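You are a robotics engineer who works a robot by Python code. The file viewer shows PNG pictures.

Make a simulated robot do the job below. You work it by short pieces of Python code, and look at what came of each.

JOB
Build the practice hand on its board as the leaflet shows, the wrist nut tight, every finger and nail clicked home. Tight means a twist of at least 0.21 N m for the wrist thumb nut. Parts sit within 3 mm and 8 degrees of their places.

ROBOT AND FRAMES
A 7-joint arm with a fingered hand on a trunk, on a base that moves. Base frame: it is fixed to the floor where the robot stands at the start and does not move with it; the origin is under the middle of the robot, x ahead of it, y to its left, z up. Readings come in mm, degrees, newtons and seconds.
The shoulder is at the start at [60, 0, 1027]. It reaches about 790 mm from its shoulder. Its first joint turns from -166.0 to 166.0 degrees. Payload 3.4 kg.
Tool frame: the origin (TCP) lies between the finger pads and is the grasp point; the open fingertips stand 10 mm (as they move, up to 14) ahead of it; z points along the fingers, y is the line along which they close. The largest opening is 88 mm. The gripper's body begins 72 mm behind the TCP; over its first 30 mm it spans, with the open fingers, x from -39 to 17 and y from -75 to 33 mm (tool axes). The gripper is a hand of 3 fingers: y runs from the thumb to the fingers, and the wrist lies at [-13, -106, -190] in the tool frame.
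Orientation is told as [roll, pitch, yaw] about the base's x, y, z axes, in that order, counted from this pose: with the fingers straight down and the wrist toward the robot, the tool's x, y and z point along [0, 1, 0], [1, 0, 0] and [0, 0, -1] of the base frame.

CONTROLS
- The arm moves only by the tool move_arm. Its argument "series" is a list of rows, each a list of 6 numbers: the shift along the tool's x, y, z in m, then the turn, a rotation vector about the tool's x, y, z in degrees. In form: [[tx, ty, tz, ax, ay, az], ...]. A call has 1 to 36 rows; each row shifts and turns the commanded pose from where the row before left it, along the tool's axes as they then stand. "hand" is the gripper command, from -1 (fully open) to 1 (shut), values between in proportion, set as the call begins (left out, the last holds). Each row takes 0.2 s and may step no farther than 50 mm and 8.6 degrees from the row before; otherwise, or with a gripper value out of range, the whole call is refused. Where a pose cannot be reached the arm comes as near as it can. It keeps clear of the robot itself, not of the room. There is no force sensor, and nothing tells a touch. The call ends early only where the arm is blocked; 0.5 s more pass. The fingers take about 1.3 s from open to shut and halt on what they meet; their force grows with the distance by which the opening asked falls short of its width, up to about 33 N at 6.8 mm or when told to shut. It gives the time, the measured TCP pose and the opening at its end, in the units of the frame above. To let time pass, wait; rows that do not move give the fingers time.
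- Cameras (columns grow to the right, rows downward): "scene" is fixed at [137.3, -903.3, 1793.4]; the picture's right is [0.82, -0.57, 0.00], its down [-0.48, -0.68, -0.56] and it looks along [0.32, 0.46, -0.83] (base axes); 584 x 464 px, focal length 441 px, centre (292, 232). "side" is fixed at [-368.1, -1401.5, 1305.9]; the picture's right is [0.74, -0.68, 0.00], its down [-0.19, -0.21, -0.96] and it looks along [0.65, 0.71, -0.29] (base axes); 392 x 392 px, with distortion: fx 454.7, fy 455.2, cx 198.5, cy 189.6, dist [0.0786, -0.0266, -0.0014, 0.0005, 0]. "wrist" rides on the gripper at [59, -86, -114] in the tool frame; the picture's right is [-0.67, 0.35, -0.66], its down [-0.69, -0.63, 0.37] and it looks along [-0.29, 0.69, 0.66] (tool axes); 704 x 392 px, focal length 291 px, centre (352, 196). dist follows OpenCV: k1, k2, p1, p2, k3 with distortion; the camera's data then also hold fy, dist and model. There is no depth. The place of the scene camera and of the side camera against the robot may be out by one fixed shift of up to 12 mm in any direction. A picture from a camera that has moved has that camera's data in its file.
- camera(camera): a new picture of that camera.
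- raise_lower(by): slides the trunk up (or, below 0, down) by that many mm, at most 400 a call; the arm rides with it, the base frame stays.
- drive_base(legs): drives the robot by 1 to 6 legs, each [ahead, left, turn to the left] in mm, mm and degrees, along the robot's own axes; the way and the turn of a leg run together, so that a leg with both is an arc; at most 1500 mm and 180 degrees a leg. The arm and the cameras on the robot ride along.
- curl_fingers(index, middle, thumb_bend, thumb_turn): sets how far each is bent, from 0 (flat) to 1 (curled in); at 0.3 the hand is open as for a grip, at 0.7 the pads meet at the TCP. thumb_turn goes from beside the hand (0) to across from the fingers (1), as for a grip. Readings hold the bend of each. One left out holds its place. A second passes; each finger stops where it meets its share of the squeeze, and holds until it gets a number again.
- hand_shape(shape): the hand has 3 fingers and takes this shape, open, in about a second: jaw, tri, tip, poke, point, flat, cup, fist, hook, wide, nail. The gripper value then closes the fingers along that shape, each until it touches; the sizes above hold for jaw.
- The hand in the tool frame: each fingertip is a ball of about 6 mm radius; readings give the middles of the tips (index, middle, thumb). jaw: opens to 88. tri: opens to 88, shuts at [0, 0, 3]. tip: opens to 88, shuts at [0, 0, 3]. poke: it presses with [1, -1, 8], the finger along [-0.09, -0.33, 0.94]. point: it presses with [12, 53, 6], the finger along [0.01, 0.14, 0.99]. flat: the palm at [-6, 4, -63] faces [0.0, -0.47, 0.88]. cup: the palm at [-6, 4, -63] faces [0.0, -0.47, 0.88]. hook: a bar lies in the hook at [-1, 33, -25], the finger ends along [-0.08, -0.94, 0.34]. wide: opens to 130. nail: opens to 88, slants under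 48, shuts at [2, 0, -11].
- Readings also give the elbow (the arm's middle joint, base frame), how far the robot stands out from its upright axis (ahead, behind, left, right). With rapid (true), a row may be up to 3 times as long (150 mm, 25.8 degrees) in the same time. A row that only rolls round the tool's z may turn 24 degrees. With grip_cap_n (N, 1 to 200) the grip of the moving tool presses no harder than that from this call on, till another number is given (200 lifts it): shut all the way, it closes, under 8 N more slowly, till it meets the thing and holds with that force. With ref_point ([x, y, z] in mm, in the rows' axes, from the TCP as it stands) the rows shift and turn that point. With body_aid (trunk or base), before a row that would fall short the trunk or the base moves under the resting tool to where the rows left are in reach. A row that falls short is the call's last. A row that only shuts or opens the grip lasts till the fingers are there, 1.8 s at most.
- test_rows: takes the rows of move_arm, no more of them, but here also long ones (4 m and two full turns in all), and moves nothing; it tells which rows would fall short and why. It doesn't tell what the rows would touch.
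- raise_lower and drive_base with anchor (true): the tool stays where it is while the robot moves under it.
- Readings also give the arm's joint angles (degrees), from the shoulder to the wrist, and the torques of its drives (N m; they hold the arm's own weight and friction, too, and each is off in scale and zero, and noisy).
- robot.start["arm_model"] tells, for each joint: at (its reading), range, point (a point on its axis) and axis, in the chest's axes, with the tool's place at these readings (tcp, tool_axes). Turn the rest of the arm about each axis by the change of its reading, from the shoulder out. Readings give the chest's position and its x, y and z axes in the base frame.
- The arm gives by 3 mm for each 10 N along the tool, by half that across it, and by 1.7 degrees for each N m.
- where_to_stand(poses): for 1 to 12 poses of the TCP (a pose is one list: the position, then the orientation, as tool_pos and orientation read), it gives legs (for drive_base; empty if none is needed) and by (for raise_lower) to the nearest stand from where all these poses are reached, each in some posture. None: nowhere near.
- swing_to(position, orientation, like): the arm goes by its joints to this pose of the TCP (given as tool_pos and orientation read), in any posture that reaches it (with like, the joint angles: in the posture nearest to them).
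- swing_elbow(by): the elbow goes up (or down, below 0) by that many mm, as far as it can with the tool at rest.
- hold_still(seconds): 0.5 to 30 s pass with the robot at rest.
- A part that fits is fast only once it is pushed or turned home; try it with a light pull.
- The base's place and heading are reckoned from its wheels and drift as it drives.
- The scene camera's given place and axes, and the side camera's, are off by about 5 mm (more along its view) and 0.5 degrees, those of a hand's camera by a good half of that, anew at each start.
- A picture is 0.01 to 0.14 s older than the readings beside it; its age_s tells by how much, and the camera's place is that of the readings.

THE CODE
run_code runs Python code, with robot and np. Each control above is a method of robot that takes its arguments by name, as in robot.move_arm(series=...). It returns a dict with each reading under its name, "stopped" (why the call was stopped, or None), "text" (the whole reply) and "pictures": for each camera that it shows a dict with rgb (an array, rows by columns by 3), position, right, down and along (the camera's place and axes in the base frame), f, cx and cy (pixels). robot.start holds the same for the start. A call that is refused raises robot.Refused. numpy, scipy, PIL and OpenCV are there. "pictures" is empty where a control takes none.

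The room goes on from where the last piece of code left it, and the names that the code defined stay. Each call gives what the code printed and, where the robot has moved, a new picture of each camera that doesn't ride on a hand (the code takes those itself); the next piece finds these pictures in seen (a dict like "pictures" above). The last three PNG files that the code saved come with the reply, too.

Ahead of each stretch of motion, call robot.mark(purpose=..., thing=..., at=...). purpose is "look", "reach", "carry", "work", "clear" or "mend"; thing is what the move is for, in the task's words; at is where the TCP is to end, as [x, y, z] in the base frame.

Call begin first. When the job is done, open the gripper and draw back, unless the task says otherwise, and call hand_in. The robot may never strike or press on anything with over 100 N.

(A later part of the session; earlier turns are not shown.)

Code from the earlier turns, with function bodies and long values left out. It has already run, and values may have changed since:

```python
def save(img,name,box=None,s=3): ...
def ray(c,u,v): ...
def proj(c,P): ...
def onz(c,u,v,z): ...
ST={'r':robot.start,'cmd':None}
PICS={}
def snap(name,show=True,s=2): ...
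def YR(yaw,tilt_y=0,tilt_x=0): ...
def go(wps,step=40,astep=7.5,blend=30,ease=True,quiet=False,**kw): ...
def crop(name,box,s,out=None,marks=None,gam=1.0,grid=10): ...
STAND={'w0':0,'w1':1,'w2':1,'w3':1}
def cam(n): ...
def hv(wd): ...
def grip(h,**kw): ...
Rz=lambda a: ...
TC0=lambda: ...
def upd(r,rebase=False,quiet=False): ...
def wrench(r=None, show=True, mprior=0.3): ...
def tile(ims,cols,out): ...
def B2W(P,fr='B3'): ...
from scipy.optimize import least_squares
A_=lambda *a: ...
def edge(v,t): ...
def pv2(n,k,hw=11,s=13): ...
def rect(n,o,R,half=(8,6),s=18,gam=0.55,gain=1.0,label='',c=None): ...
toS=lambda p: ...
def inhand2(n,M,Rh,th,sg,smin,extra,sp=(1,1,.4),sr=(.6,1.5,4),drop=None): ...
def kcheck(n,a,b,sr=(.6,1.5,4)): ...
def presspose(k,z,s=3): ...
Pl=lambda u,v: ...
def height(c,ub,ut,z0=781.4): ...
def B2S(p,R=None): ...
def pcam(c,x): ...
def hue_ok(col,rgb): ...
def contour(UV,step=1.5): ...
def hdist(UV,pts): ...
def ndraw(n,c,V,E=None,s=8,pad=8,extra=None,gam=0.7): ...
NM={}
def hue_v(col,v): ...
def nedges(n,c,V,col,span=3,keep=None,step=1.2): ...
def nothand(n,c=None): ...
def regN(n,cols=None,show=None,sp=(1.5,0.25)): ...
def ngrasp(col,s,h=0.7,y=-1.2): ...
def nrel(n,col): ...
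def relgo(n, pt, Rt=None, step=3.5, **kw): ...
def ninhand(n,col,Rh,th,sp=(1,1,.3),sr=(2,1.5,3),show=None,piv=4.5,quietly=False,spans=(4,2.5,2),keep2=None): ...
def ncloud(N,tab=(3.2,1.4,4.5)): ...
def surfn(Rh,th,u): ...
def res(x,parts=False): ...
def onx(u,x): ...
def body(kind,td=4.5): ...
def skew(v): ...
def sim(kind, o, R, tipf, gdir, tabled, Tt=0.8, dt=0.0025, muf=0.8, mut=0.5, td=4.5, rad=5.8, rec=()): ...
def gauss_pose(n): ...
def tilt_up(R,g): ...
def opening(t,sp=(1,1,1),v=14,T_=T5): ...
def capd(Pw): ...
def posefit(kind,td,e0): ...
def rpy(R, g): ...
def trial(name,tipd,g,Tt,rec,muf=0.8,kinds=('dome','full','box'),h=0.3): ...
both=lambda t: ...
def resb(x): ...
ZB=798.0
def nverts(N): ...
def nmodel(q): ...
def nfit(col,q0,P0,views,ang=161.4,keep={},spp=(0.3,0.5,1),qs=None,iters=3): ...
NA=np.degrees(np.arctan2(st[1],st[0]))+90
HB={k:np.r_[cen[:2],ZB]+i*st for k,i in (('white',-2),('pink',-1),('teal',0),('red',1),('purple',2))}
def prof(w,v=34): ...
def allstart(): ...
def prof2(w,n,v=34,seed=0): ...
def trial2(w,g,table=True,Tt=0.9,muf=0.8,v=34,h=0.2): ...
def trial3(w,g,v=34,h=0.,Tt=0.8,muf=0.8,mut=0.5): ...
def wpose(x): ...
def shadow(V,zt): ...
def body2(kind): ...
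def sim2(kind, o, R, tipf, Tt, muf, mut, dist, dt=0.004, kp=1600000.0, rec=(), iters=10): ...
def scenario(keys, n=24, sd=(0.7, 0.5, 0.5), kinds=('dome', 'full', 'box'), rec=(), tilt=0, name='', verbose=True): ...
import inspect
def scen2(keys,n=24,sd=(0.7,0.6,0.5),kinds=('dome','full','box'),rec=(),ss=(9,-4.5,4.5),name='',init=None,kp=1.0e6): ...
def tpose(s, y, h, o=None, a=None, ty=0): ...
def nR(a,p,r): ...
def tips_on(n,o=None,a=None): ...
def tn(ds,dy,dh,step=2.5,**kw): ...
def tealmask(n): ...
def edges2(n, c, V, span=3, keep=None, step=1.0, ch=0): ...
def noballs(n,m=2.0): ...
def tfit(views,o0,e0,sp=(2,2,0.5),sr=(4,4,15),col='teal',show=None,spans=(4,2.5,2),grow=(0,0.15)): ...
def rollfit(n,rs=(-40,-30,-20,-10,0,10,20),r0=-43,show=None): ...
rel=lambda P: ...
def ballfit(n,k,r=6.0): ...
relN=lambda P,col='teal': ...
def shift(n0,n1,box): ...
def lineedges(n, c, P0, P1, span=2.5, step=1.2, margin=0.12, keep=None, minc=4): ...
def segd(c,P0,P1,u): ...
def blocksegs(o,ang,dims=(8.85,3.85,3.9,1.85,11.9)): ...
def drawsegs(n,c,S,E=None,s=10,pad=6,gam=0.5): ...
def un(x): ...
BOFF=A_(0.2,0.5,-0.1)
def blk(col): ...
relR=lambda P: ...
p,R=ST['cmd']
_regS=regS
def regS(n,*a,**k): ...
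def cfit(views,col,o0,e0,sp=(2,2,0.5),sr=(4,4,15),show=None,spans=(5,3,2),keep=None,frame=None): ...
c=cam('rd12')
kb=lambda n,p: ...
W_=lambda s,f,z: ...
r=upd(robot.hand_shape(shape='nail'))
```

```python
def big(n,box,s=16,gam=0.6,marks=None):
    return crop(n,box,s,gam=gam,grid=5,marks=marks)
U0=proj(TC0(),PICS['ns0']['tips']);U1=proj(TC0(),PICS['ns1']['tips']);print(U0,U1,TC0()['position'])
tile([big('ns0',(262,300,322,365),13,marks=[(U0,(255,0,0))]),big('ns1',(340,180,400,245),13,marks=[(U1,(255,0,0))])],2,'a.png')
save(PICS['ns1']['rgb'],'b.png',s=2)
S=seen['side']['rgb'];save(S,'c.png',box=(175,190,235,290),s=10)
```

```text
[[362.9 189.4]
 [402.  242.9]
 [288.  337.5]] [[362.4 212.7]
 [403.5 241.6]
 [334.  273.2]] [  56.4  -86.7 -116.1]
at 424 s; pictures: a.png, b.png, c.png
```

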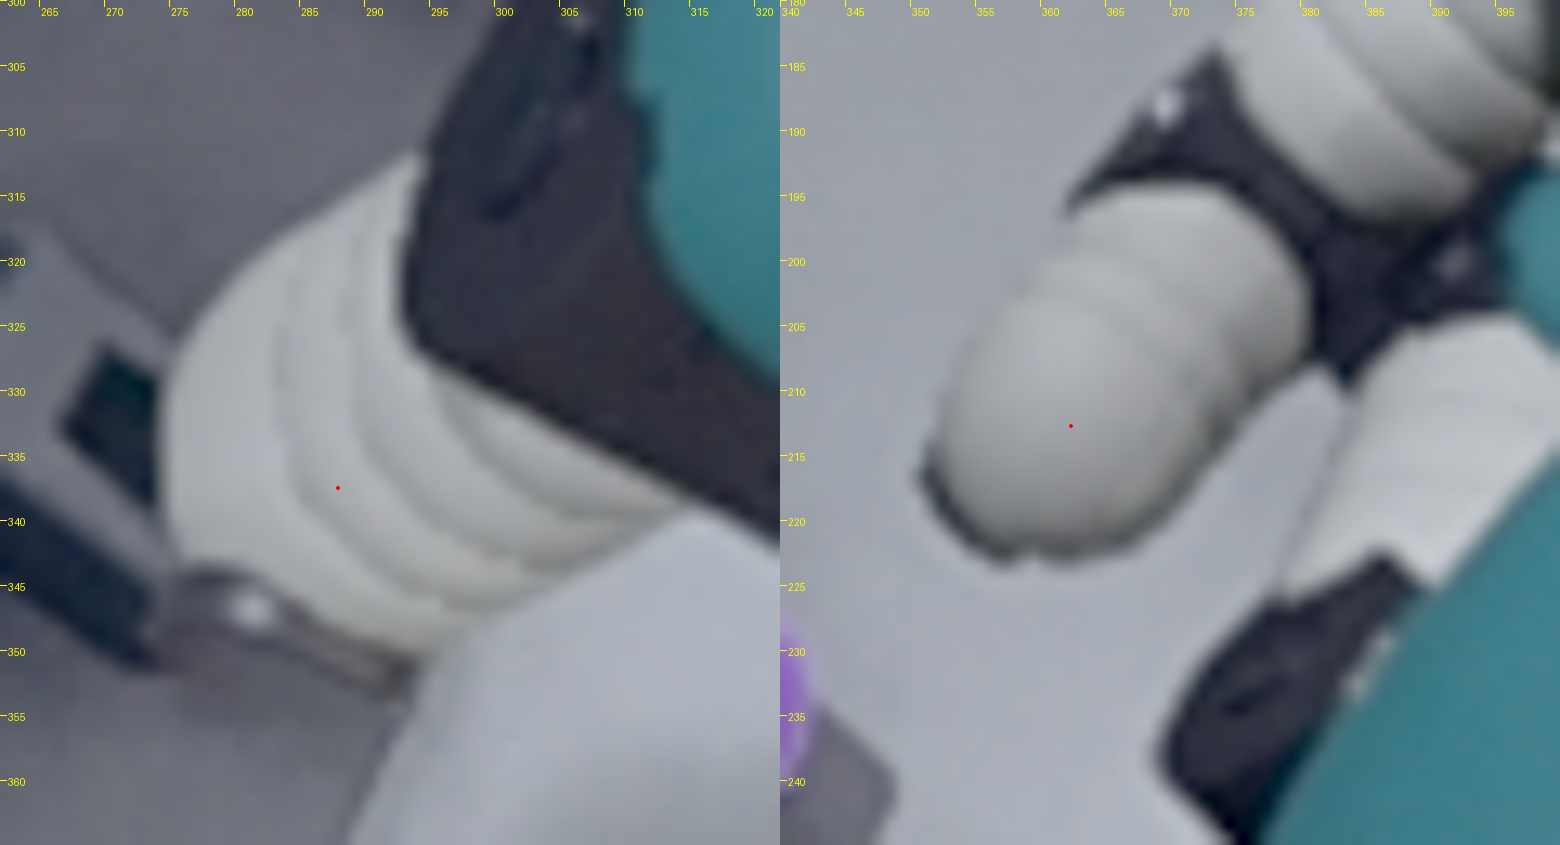

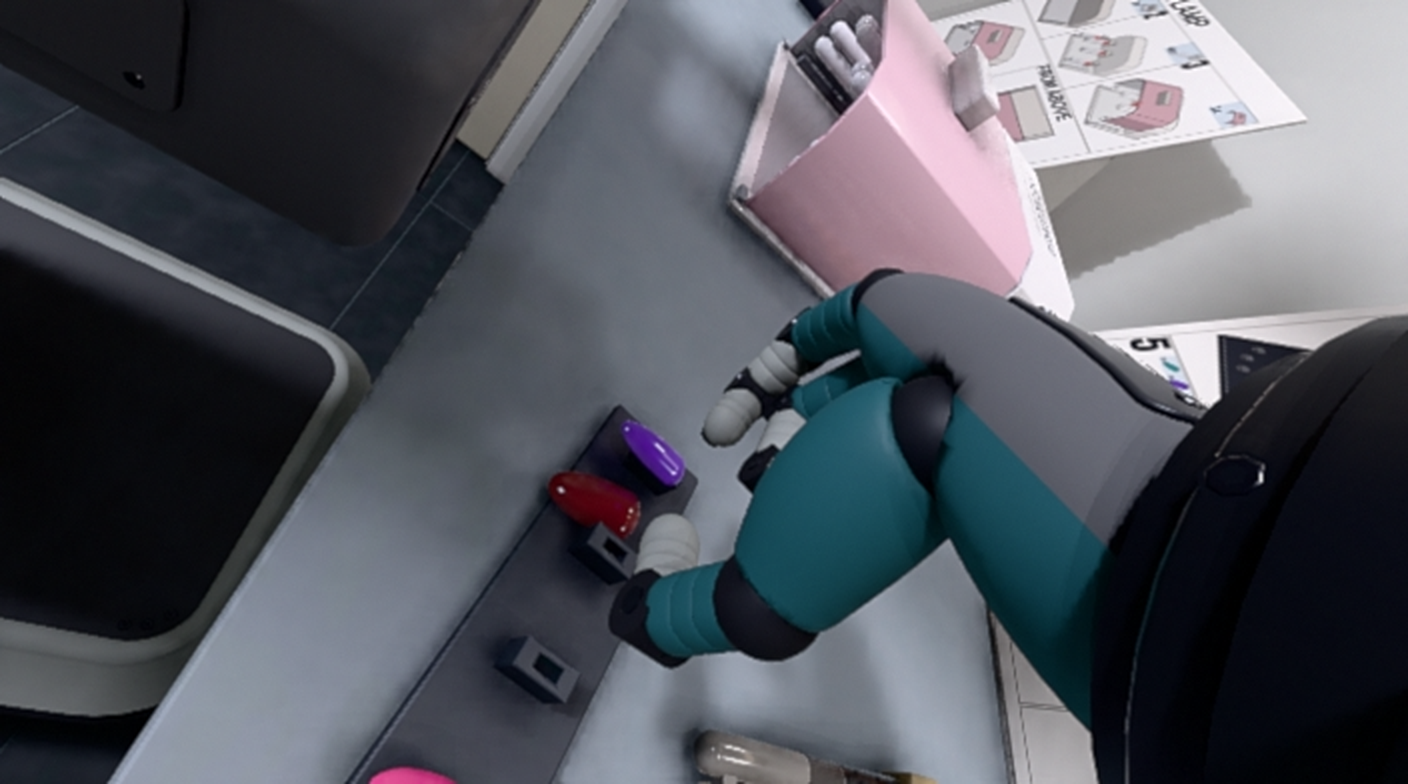

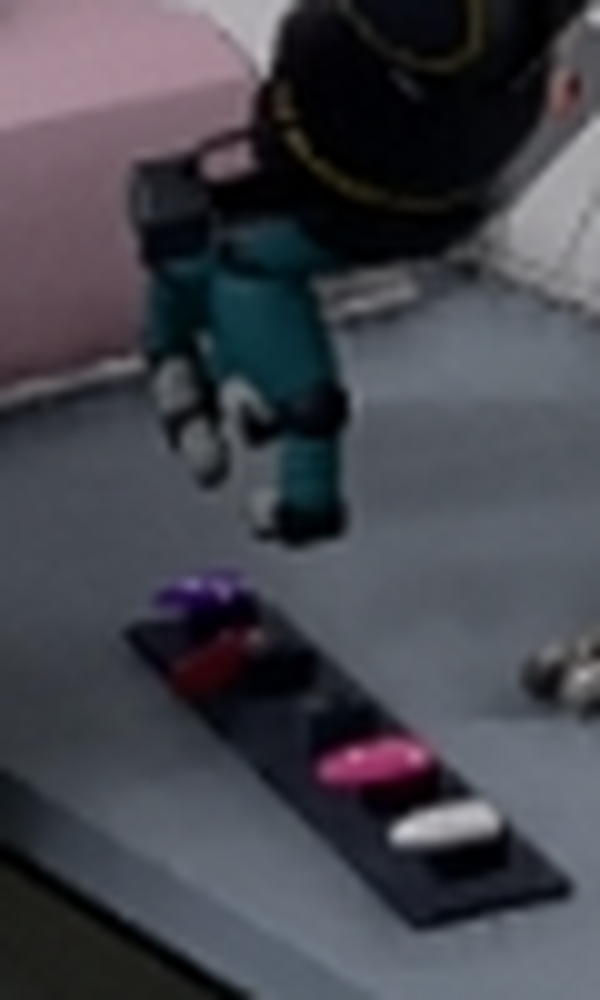

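```python
c0=TC0()
def onx(u,v,x):
    o,d=ray(c0,u,v);return (o+d*(x-o[0])/d[0]).round(1)
G=np.array([[0.9,y,z] for y in range(-55,-14,5) for z in range(-35,1,5)],float)
G2=np.array([[1.0,y,z] for y in range(15,56,5) for z in range(-40,1,5)],float)
im=crop('ns1',(295,245,405,345),10,gam=0.5,grid=10,marks=[(proj(c0,G),(255,255,0)),(proj(c0,np.array([[0.9,-20,-10],[0.9,-40,-10],[0.9,-40,-20.]])),(255,0,0))]);im.save('a.png')
im=crop('ns1',(340,150,420,235),10,gam=0.5,grid=10,marks=[(proj(c0,G2),(255,255,0)),(proj(c0,np.array([[1,20,-10],[1,40,-10],[1,40,-20.]])),(255,0,0))]);im.save('b.png')
print(robot.start.keys())
print(robot.start['text'][:1500])
```

```text
dict_keys(['stopped', 'text', 'time_s', 'tool_pos', 'orientation', 'width', 'shape', 'bend', 'fingertips', 'joint angles', 'joint torques', 'elbow', 'trunk travel left (down, up)', 'robot x, y, heading', 'stands out', 'chest position', 'chest axes', 'pictures', 'arm_model'])
time_s: 0.0
tool_pos: [104.9, -345.9, 1040.7]
orientation: [0.0, -0.1, 0.0]
width: 87.2
shape: jaw
bend: [0.3, 0.3, 0.3, 0.97]
fingertips: [[5.9, 49.5, 1.9], [-9.8, 50.0, 2.3], [-0.5, -50.0, 1.0]]
joint angles: [-9.8, -21.1, -96.3, 101.4, 16.6, 74.9, -91.5]
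joint torques: [-0.3, 3.23, 2.13, -5.04, 0.4, 0.11, -0.01]
elbow: [-32.5, -53.7, 1271.6]
trunk travel left (down, up): [-500.0, 90.0]
robot x, y, heading: [-2.0, -3.8, 0.1]
stands out: [245.0, 245.0, 239.0, 395.0]
chest position: [-0.9, 0.4, 1027.2]
chest axes: [[1.0, 0.0, 0.0011], [0.0, 1.0, 0.0], [-0.0011, 0.0, 1.0]]
at 424 s; pictures: a.png, b.png
```

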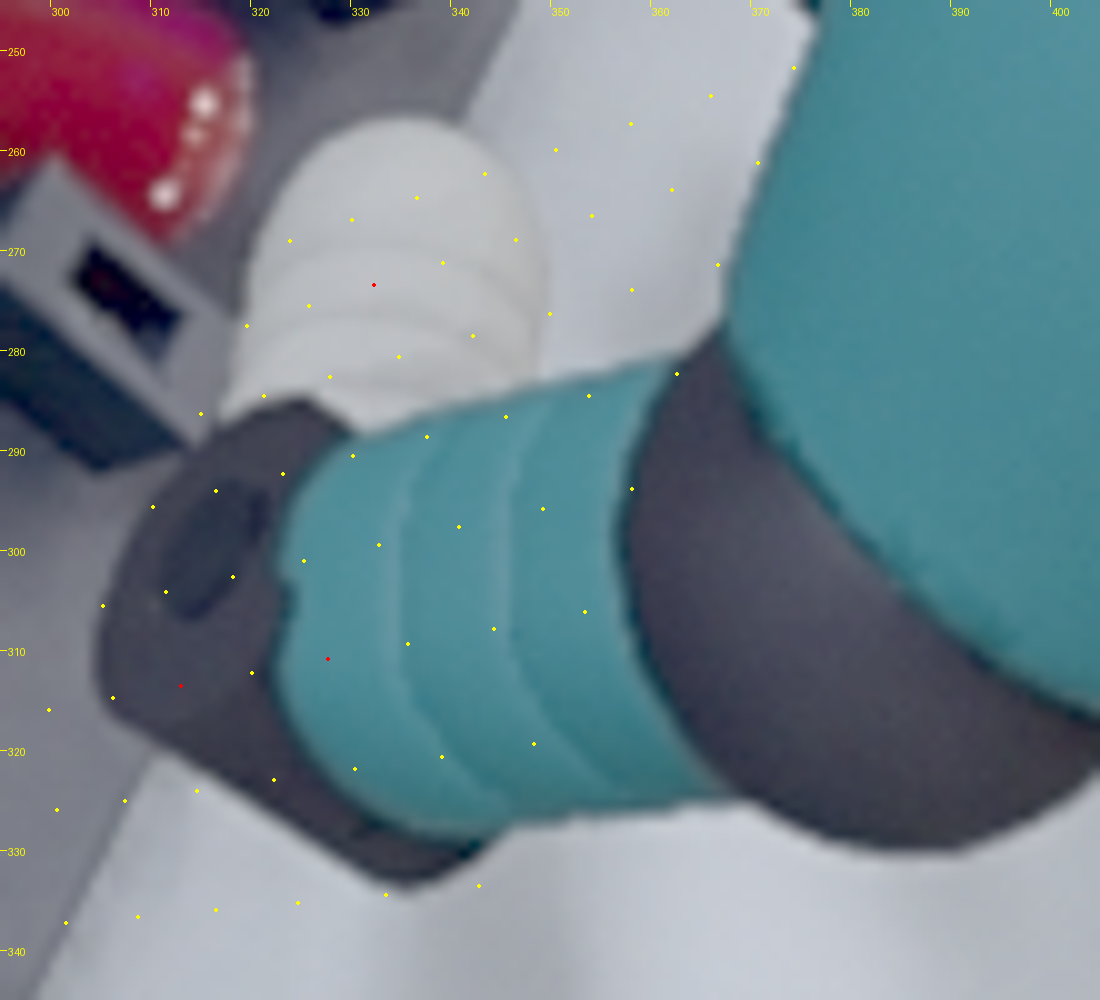

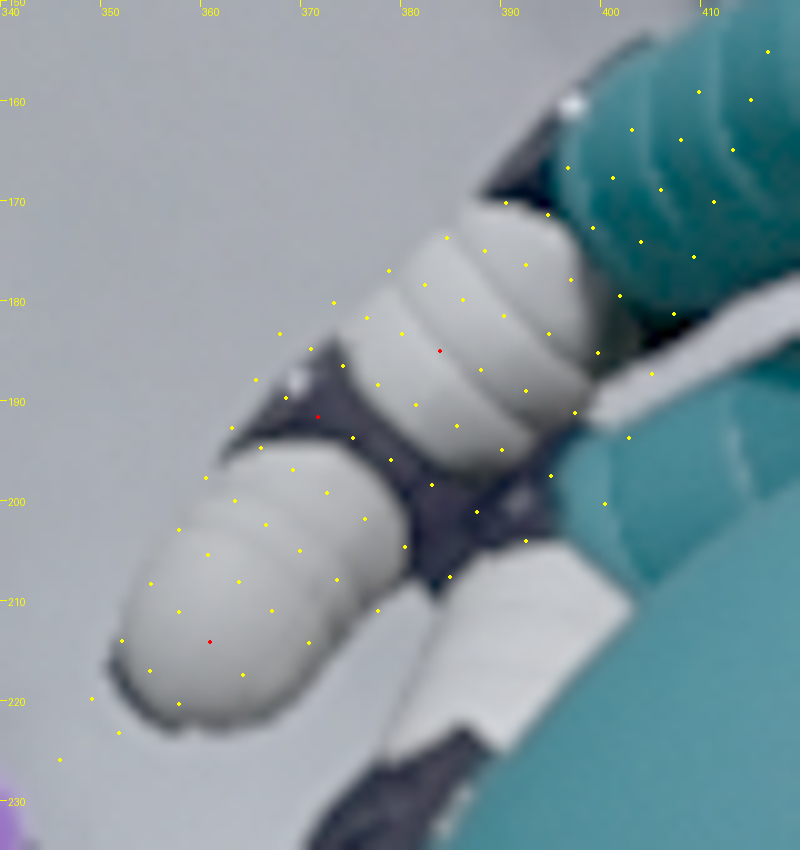

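```python
EMPTY={'teal','red'}
def ngrasp2(col,s,z0,y=0.2,x=1.2,zt=-11.0):
    # nail shape: ball centres z0 above the block top, over s on the nail
    Rt=YR(NA-90);o=np.r_[HB[col][:2],ZB]+Rz(NA)@[BOFF[0]+s,0.35,z0];return o-Rt@[x,y,zt],Rt
def tipsS(n,col):
    c=cam(n);q=((PICS[n]['tips'][[0,2]]@c['tR'].T+c['tp']-np.r_[HB[col][:2],ZB])@Rz(NA)-[BOFF[0],0.35,0])*[1,-1,1];t=((c['tp']+c['tR']@[1.2,0.2,-11]-np.r_[HB[col][:2],ZB])@Rz(NA)-[BOFF[0],0.35,0])*[1,-1,1]
    print(n,'tips (s,far,up)',q.round(1).tolist(),'nominal centre',t.round(1),'w',PICS[n]['width']);return t
gp,gR=ngrasp2('purple',1.5,4.7);print(gp)
regS('ns1',x0=A_(-4.8,-2.9,0))
robot.mark(purpose='reach',thing='purple nail',at=[float(x) for x in gp])
relgo('ns1',gp+[0,0,15],gR,step=14,hand=hv(20))
snap('pu0',False);regS('pu0',x0=A_(-4.8,-2.9,0),show='b.png');tipsS('pu0','purple')
crop('pu0',(260,170,420,340),6,'a.png',gam=0.6)
```

```text
[ 390.2 -572.3  791.7]
ns1 regS [-4.79 -2.79  0.18  0.02  0.06  0.54] tp [ 373.23 -600.47  831.3 ] {'pink': (29, 0.19), 'purple': (78, 0.51)} block 33 0.16
t 425.6 pos [397.1, -570.9, 806.1] ori [0.1, 0.0, 71.0] w 19.5 stop None | cmd [ 392.4 -570.6  807.6] [ 0.3  0.1 70.9]
   q [68.0, 21.8, 20.2, 131.3, 31.7, 51.9, -143.7] tq [-0.01, -6.86, 0.78, -2.87, 0.23, 0.39, -0.05] chest [114.6, -452.6, 1023.4]
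pu0 regS [-4.86 -3.08 -0.04  0.13 -0.11  0.38] tp [ 391.61 -573.69  807.2 ] {'purple': (70, 0.67)} block 22 0.21
pu0 tips (s,far,up) [[0.5, 14.8, 18.9], [0.7, -17.0, 20.4]] nominal centre [-0.3 -0.9 20.2] w 19.5
at 426 s; pictures: scene, side, b.png, a.png
```

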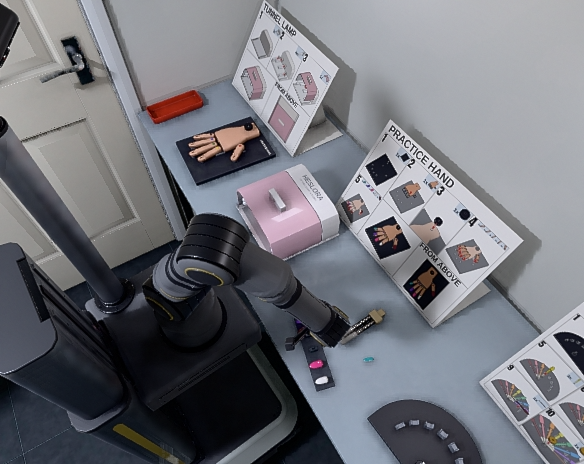

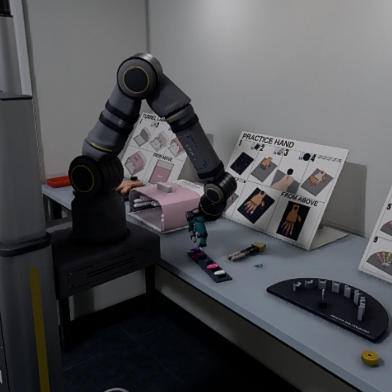

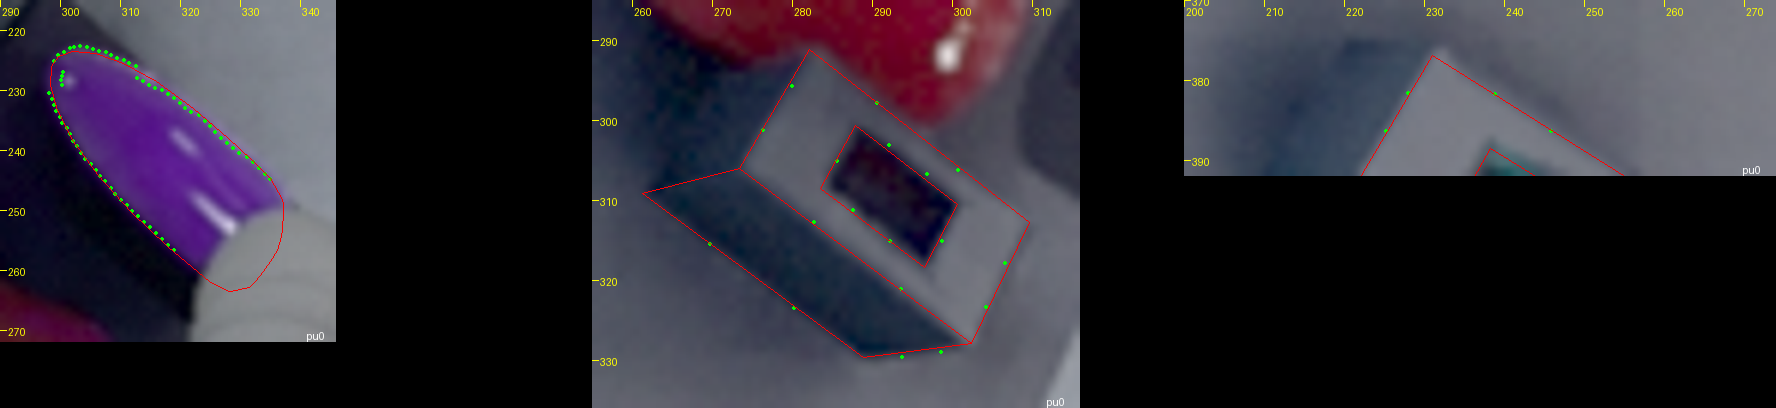

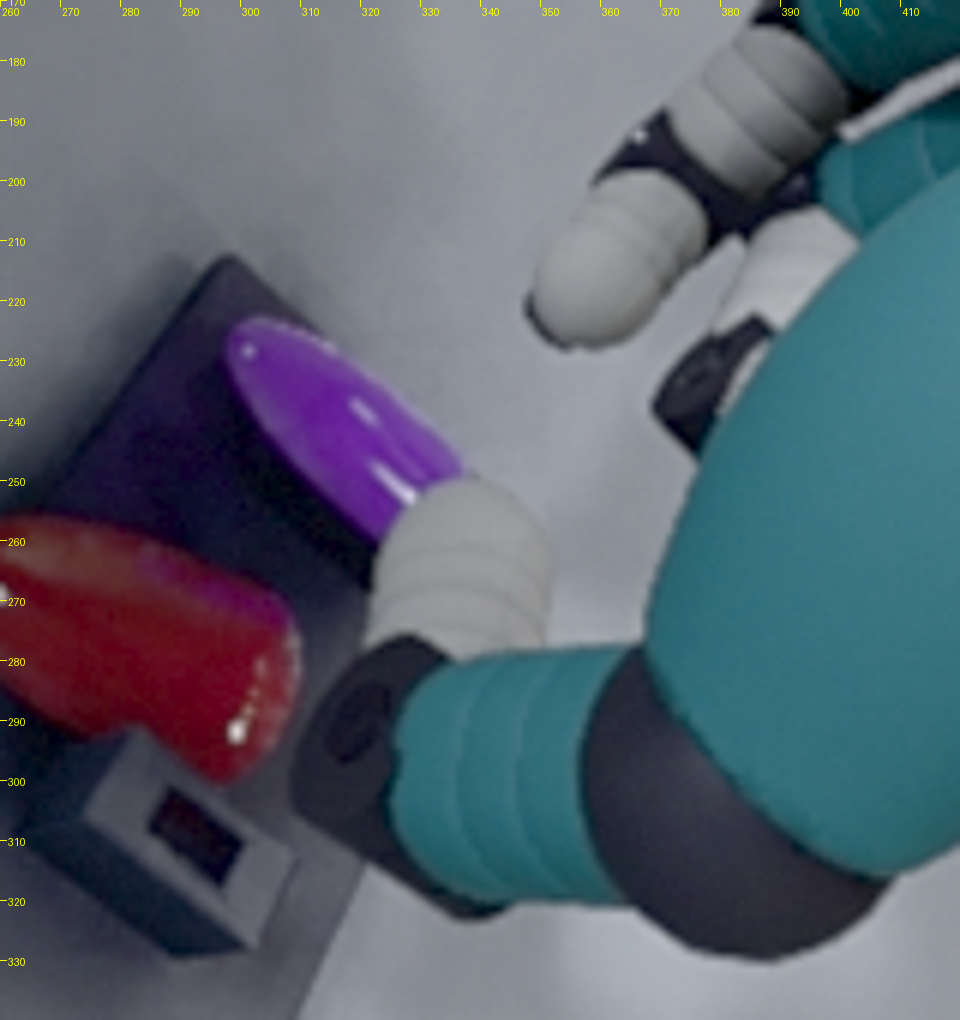

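```python
relgo('pu0',gp+[0,0,0.4],gR,step=4.5)
snap('pu1',False);regS('pu1',x0=A_(-4.8,-3,0));tipsS('pu1','purple')
crop('pu1',(290,190,400,300),8,'a.png',gam=0.6)
```

```text
t 426.8 pos [393.2, -569.0, 792.9] ori [0.1, 0.0, 71.0] w 19.5 stop None | cmd [ 391.  -569.2  792.5] [ 0.3  0.2 71. ]
   q [68.0, 24.4, 20.0, 131.8, 31.9, 49.2, -145.3] tq [-0.18, -6.53, 0.66, -2.56, 0.19, 0.36, -0.05] chest [114.6, -452.6, 1023.4]
pu1 regS [-3.55 -3.4   0.    0.12 -0.06  0.05] tp [ 389.9  -571.    792.81] {'purple': (58, 0.41)} block 16 0.38
pu1 tips (s,far,up) [[2.9, 16.8, 4.6], [3.3, -15.0, 5.9]] nominal centre [2.2 1.1 5.8] w 19.5
at 427 s; pictures: scene, side, a.png
```

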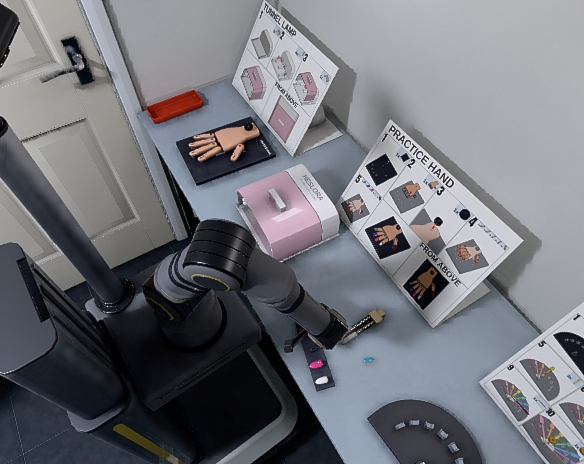

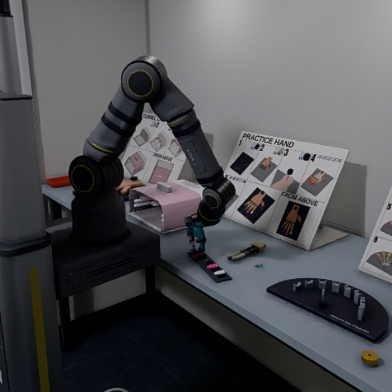

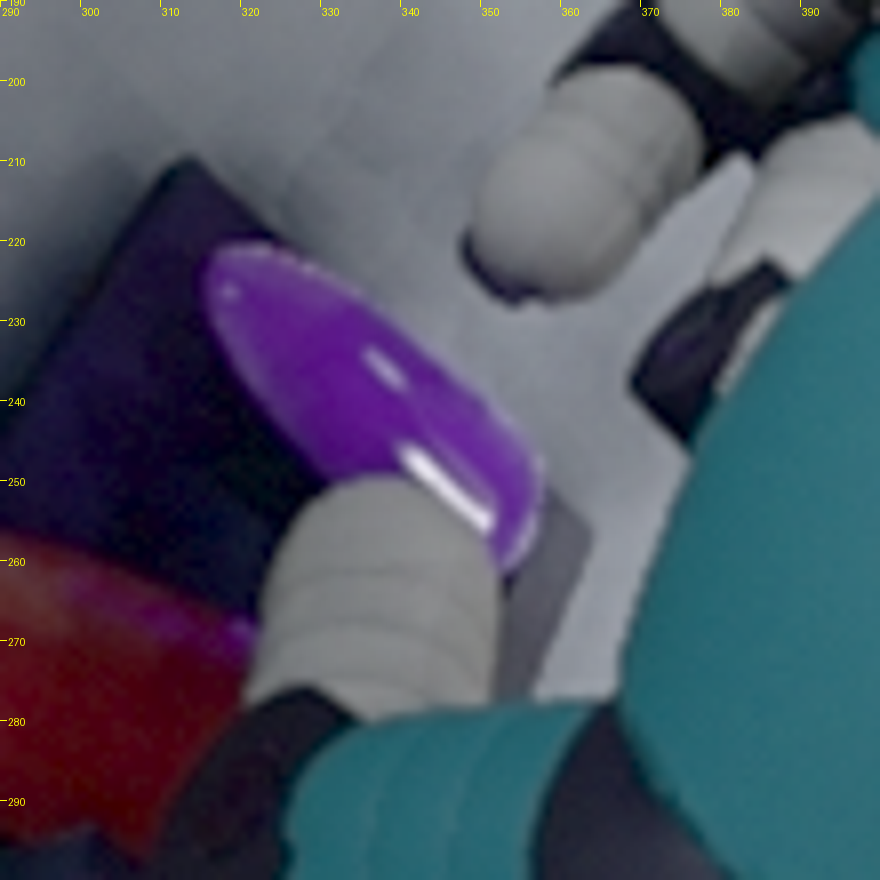

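```python
def sn(ds,df,dz,step=2.0,**kw):
    p,R=ST['cmd'];return go([(p+Rz(NA)@[ds,-df,dz],R)],step=step,blend=step/2,**kw)
sn(-0.5,-0.7,-1.0)
snap('pu2',False);regS('pu2',x0=A_(-4.2,-3,0));tipsS('pu2','purple')
grip(1,grip_cap_n=3);wrench()
snap('pu3',False);regS('pu3',cols=[],x0=A_(-4.2,-3,0));tipsS('pu3','purple')
def shifts(n0,n1,boxes):
    out={}
    for nm,box in boxes.items():
        try: out[nm]=shift(n0,n1,box)
        except Exception as e: out[nm]='x'
    print(n0,n1,out)
BX={'nail':(313,216,335,242),'strip':(300,203,320,222),'block':(282,290,312,330)}
shifts('pu2','pu3',BX)
tile([crop(n,(295,195,385,285),9,gam=0.6) for n in ['pu2','pu3']],2,'a.png')
```

```text
t 427.4 pos [393.8, -570.8, 791.2] ori [0.1, 0.0, 71.0] w 19.5 stop None | cmd [ 391.2 -570.   791.5] [ 0.3  0.2 71. ]
   q [68.0, 24.9, 19.9, 131.4, 31.7, 49.2, -145.4] tq [-0.58, -6.54, 0.54, -3.08, 0.08, 0.51, 0.03] chest [114.5, -452.6, 1023.4]
pu2 regS [-3.79 -1.79 -0.3   0.12 -0.11  0.03] tp [ 389.69 -571.98  790.77] {'purple': (61, 0.56)} block 12 0.46
pu2 tips (s,far,up) [[2.8, 15.8, 2.5], [3.2, -16.0, 3.9]] nominal centre [2.1 0.1 3.8] w 19.5
t 428.8 pos [394.0, -570.7, 791.3] ori [0.1, 0.0, 71.0] w 5.4 stop None | cmd [ 391.2 -570.   791.5] [ 0.3  0.2 71. ]
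   q [68.0, 24.9, 19.9, 131.4, 31.7, 49.2, -145.4] tq [-0.15, -7.45, 0.59, -2.89, 0.1, 0.33, -0.01] chest [114.5, -452.5, 1023.4]
   tips [[3.0, 7.1, -10.0], [-7.4, -3.5, -42.0], [2.2, -12.2, -12.1]] bend [0.74, 0.96, 0.5, 1.0]
   F [-0.2 -0.1 -0.2] Mz -0.03 +- 0.06 resid [ 0.25 -0.21 -0.12  0.23  0.02 -0.05 -0.  ]
pu3 regS [-2.49 -0.65 -0.3   0.03 -0.02  0.04] tp [ 391.14 -570.7   790.86] {} block 16 0.29
pu3 tips (s,far,up) [[2.9, 8.7, 2.9], [2.2, -10.6, 4.9]] nominal centre [1.1 1.8 3.9] w 5.4
pu2 pu3 {'nail': (array([-3.1,  1.8]), 0.98), 'strip': (array([-2.9,  1.2]), 0.991), 'block': (array([-3.6,  3. ]), 0.765)}
at 429 s; pictures: scene, side, a.png
```

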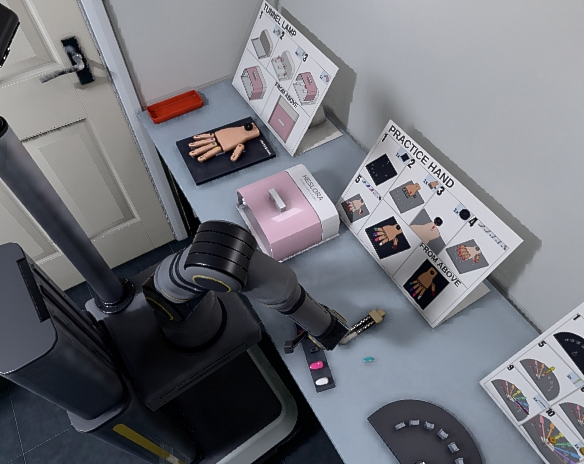

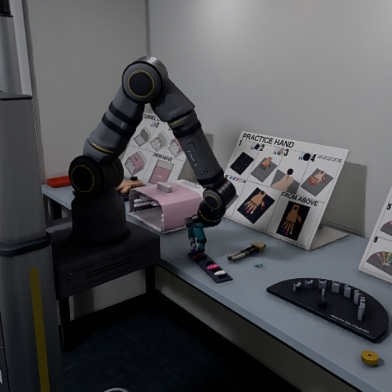

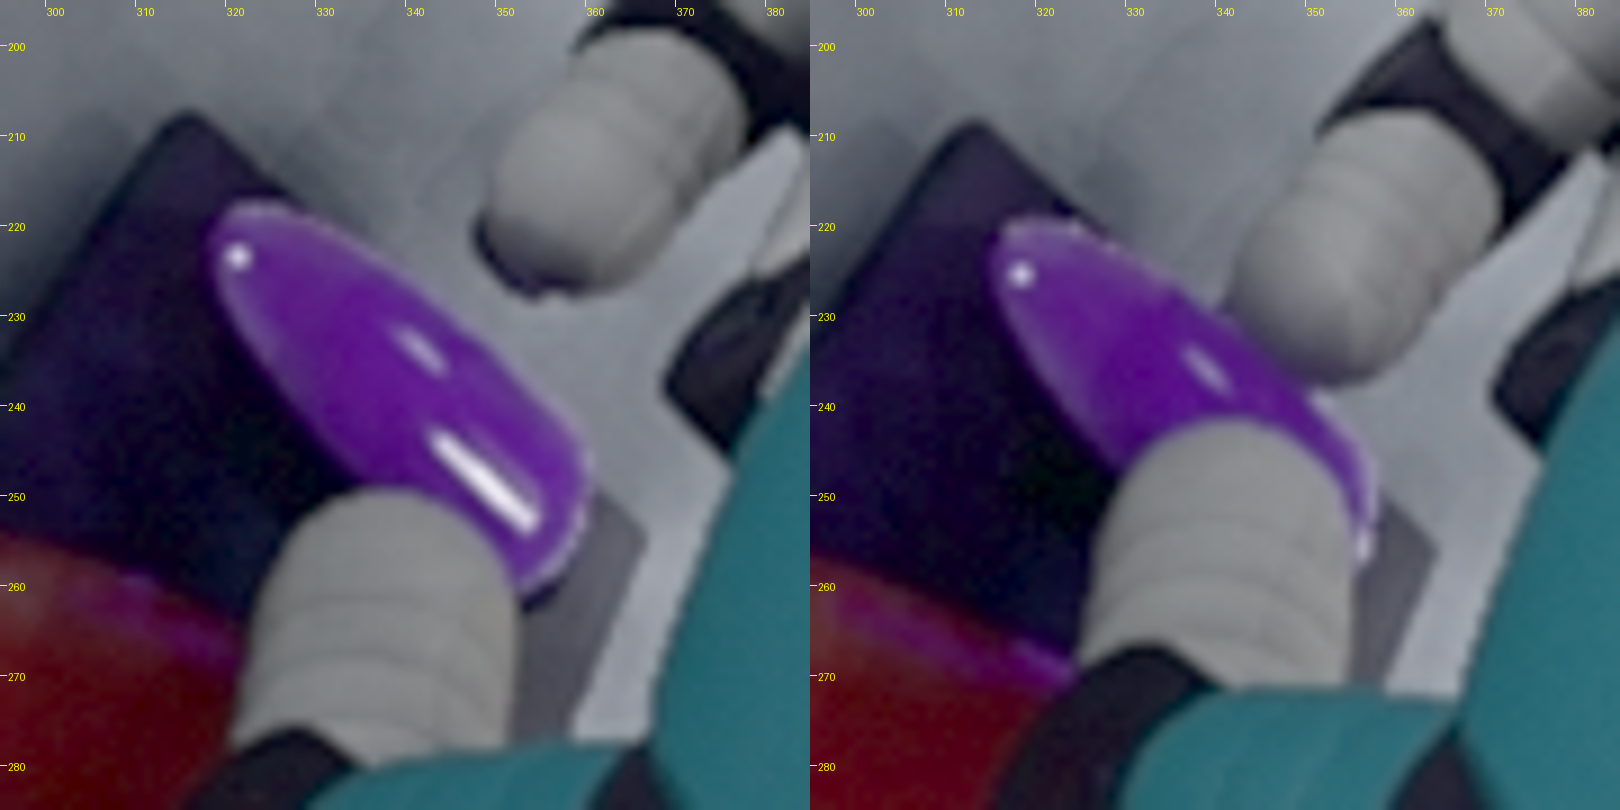

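```python
r=upd(robot.hold_still(seconds=1));print(r['fingertips']);wrench()
snap('pu4',False)
BX={'nail':(312,217,334,243),'strip':(298,204,318,222),'thumb':(326,238,358,268),'index':(342,205,372,232)}
shifts('pu3','pu4',BX)
tile([crop(n,(295,195,385,285),9,gam=0.6) for n in ['pu3','pu4']],2,'a.png')
```

```text
t 429.8 pos [394.0, -570.8, 791.3] ori [0.1, 0.0, 71.0] w 5.3 stop None | cmd [ 391.2 -570.   791.5] [ 0.3  0.2 71. ]
   q [68.0, 24.9, 19.9, 131.4, 31.7, 49.2, -145.4] tq [-0.15, -6.98, 0.57, -3.01, 0.1, 0.31, -0.03] chest [114.5, -452.5, 1023.4]
[[3.0, 7.1, -10.0], [-7.5, -2.7, -44.1], [2.2, -12.2, -12.1]]
   F [-0.  -0.1 -0.8] Mz -0.02 +- 0.06 resid [ 0.25  0.27 -0.14  0.11  0.02 -0.07 -0.02]
pu3 pu4 {'nail': (array([-0.2,  0.6]), 0.972), 'strip': (array([-0.2,  0.4]), 0.996), 'thumb': (array([-0.1,  0.4]), 0.991), 'index': (array([-0.3,  0.3]), 0.994)}
at 430 s; pictures: scene, side, a.png
```

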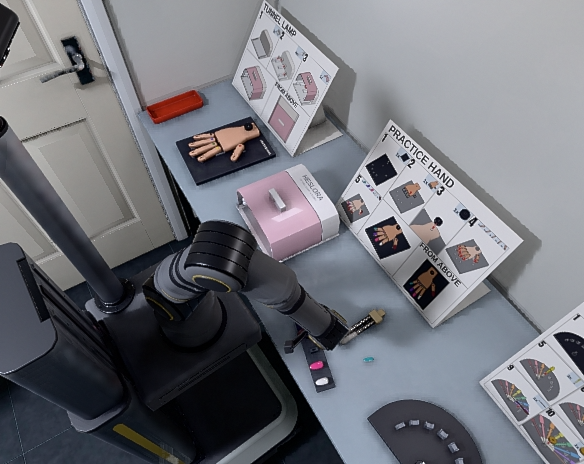

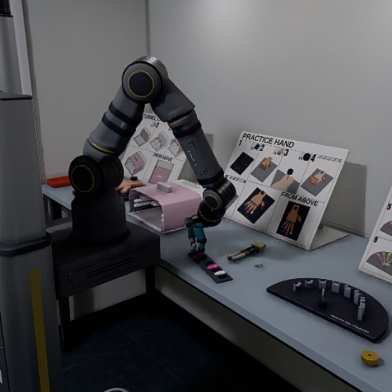

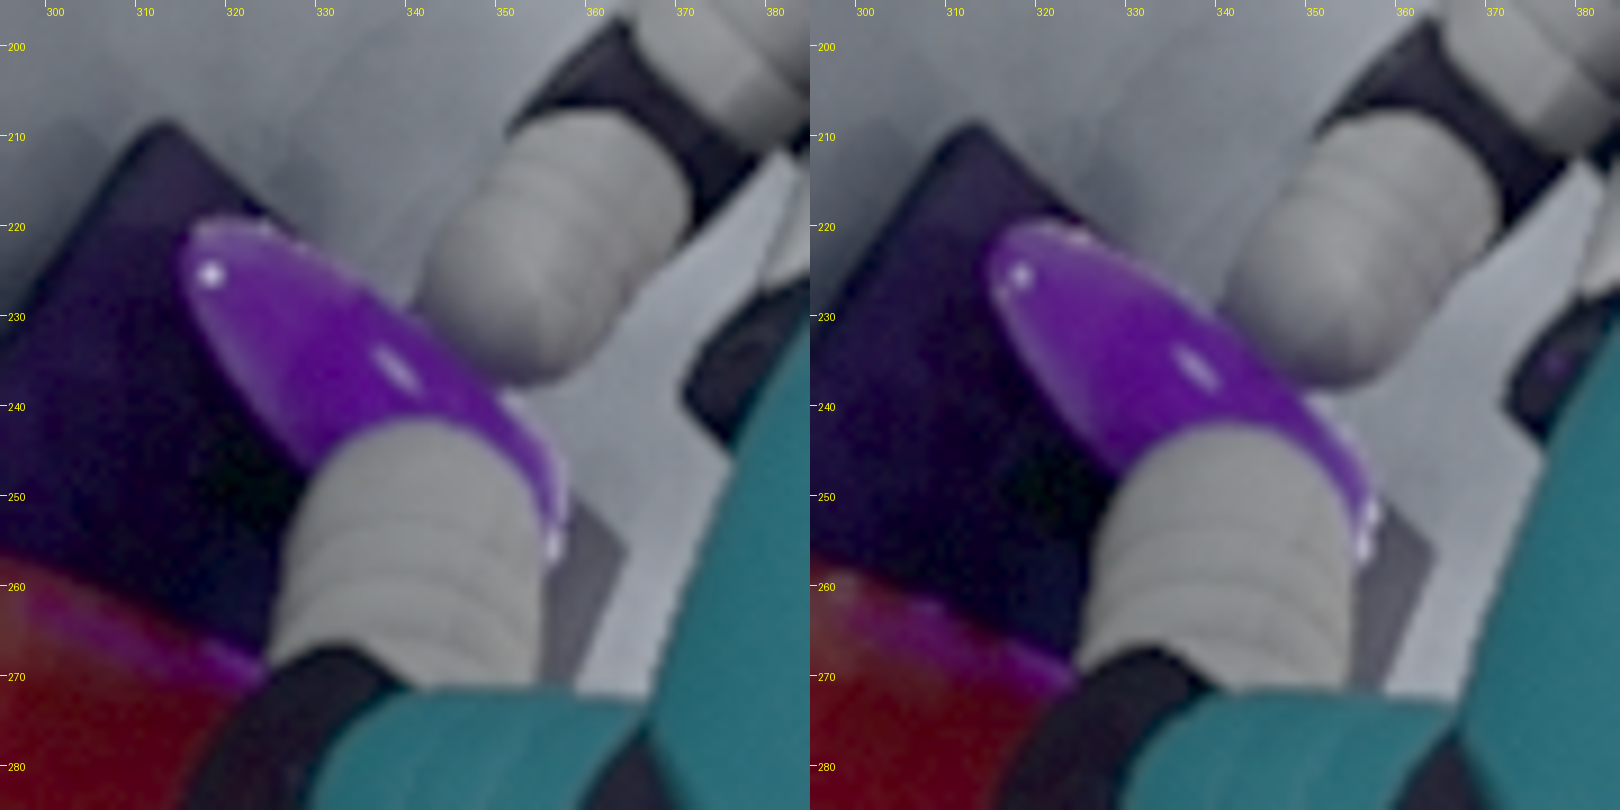

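```python
robot.mark(purpose='carry',thing='purple nail',at=[float(x) for x in B2W(A_(437.7,95.9,812))])
sn(0,0,2.0,step=1.2);print(ST['r']['fingertips']);wrench()
snap('pu5',False)
shifts('pu4','pu5',BX)
tile([crop(n,(295,195,385,285),9,gam=0.6) for n in ['pu4','pu5']],2,'a.png')
```

```text
t 430.8 pos [394.3, -569.1, 792.6] ori [0.1, 0.0, 71.0] w 5.2 stop None | cmd [ 391.2 -570.   793.5] [ 0.3  0.2 71. ]
   q [68.0, 24.6, 19.9, 131.4, 31.7, 49.4, -145.2] tq [-0.29, -7.17, 0.59, -3.15, 0.09, 0.5, 0.03] chest [114.5, -452.6, 1023.4]
[[3.0, 7.1, -10.0], [-7.5, -2.7, -44.1], [2.2, -12.2, -12.1]]
   F [-0.5 -0.   0.9] Mz -0.03 +- 0.06 resid [ 0.11  0.05 -0.12 -0.01  0.01  0.12  0.04]
pu4 pu5 {'nail': (array([-0.6,  0.4]), 0.967), 'strip': (array([-2.1,  1.1]), 0.993), 'thumb': (array([-0.1,  0.2]), 0.982), 'index': (array([-0.2,  0.2]), 0.993)}
at 431 s; pictures: scene, side, a.png
```

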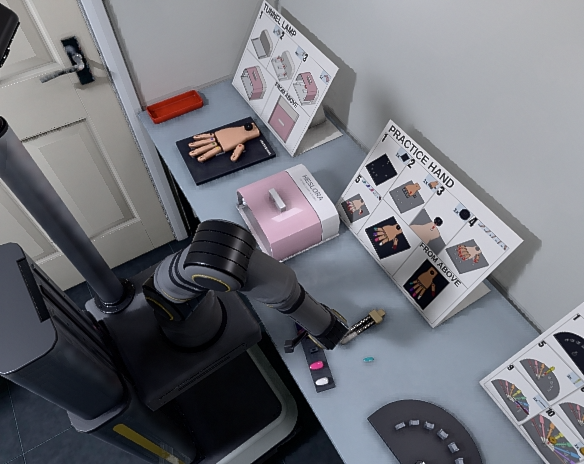

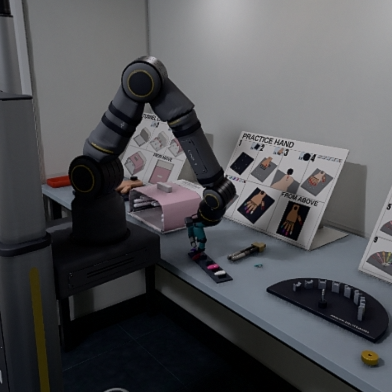

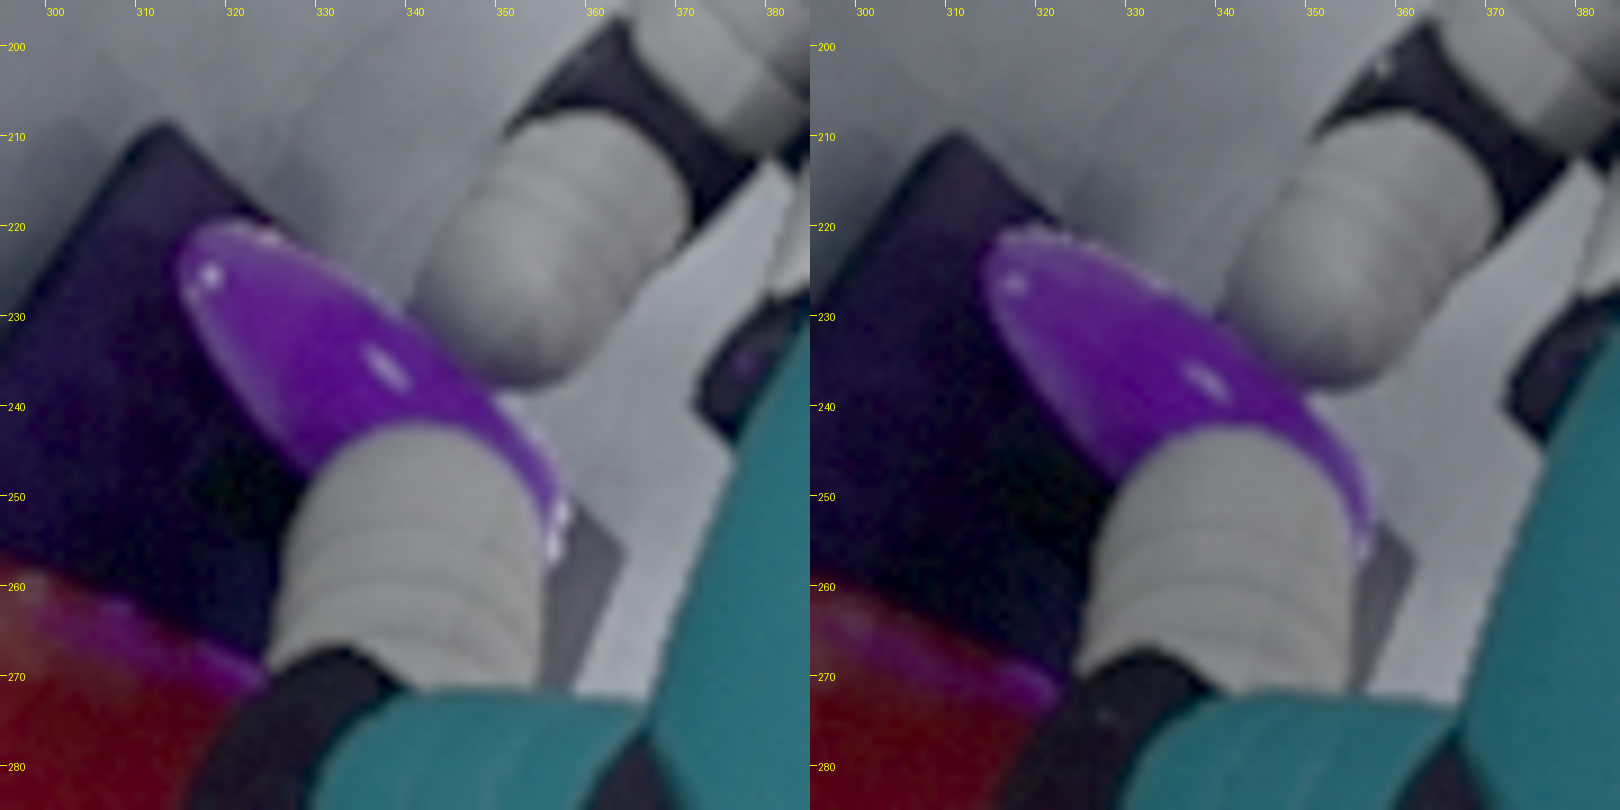

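```python
r=upd(robot.hold_still(seconds=2));print(r['fingertips']);wrench()
snap('pu6',False)
BX['nailb']=(328,226,352,246)
shifts('pu5','pu6',BX)
tile([crop(n,(295,195,385,285),9,gam=0.6) for n in ['pu5','pu6']],2,'a.png')
```

```text
t 432.8 pos [394.3, -569.2, 792.6] ori [0.1, 0.0, 71.0] w 5.2 stop None | cmd [ 391.2 -570.   793.5] [ 0.3  0.2 71. ]
   q [68.0, 24.6, 19.9, 131.4, 31.7, 49.4, -145.2] tq [-0.19, -7.0, 0.72, -2.91, 0.15, 0.41, -0.02] chest [114.5, -452.6, 1023.4]
[[3.0, 7.1, -10.0], [-7.5, -2.7, -44.1], [2.2, -12.2, -12.1]]
   F [ 0.   0.3 -0.4] Mz -0.02 +- 0.06 resid [ 0.21  0.23  0.01  0.23  0.07  0.03 -0.01]
pu5 pu6 {'nail': (array([0. , 0.1]), 0.998), 'strip': (array([-0.3, -0.4]), 0.997), 'thumb': (array([ 0., -0.]), 0.995), 'index': (array([-0.,  0.]), 0.997), 'nailb': (array([0., 0.]), 0.994)}
at 433 s; pictures: scene, side, a.png
```

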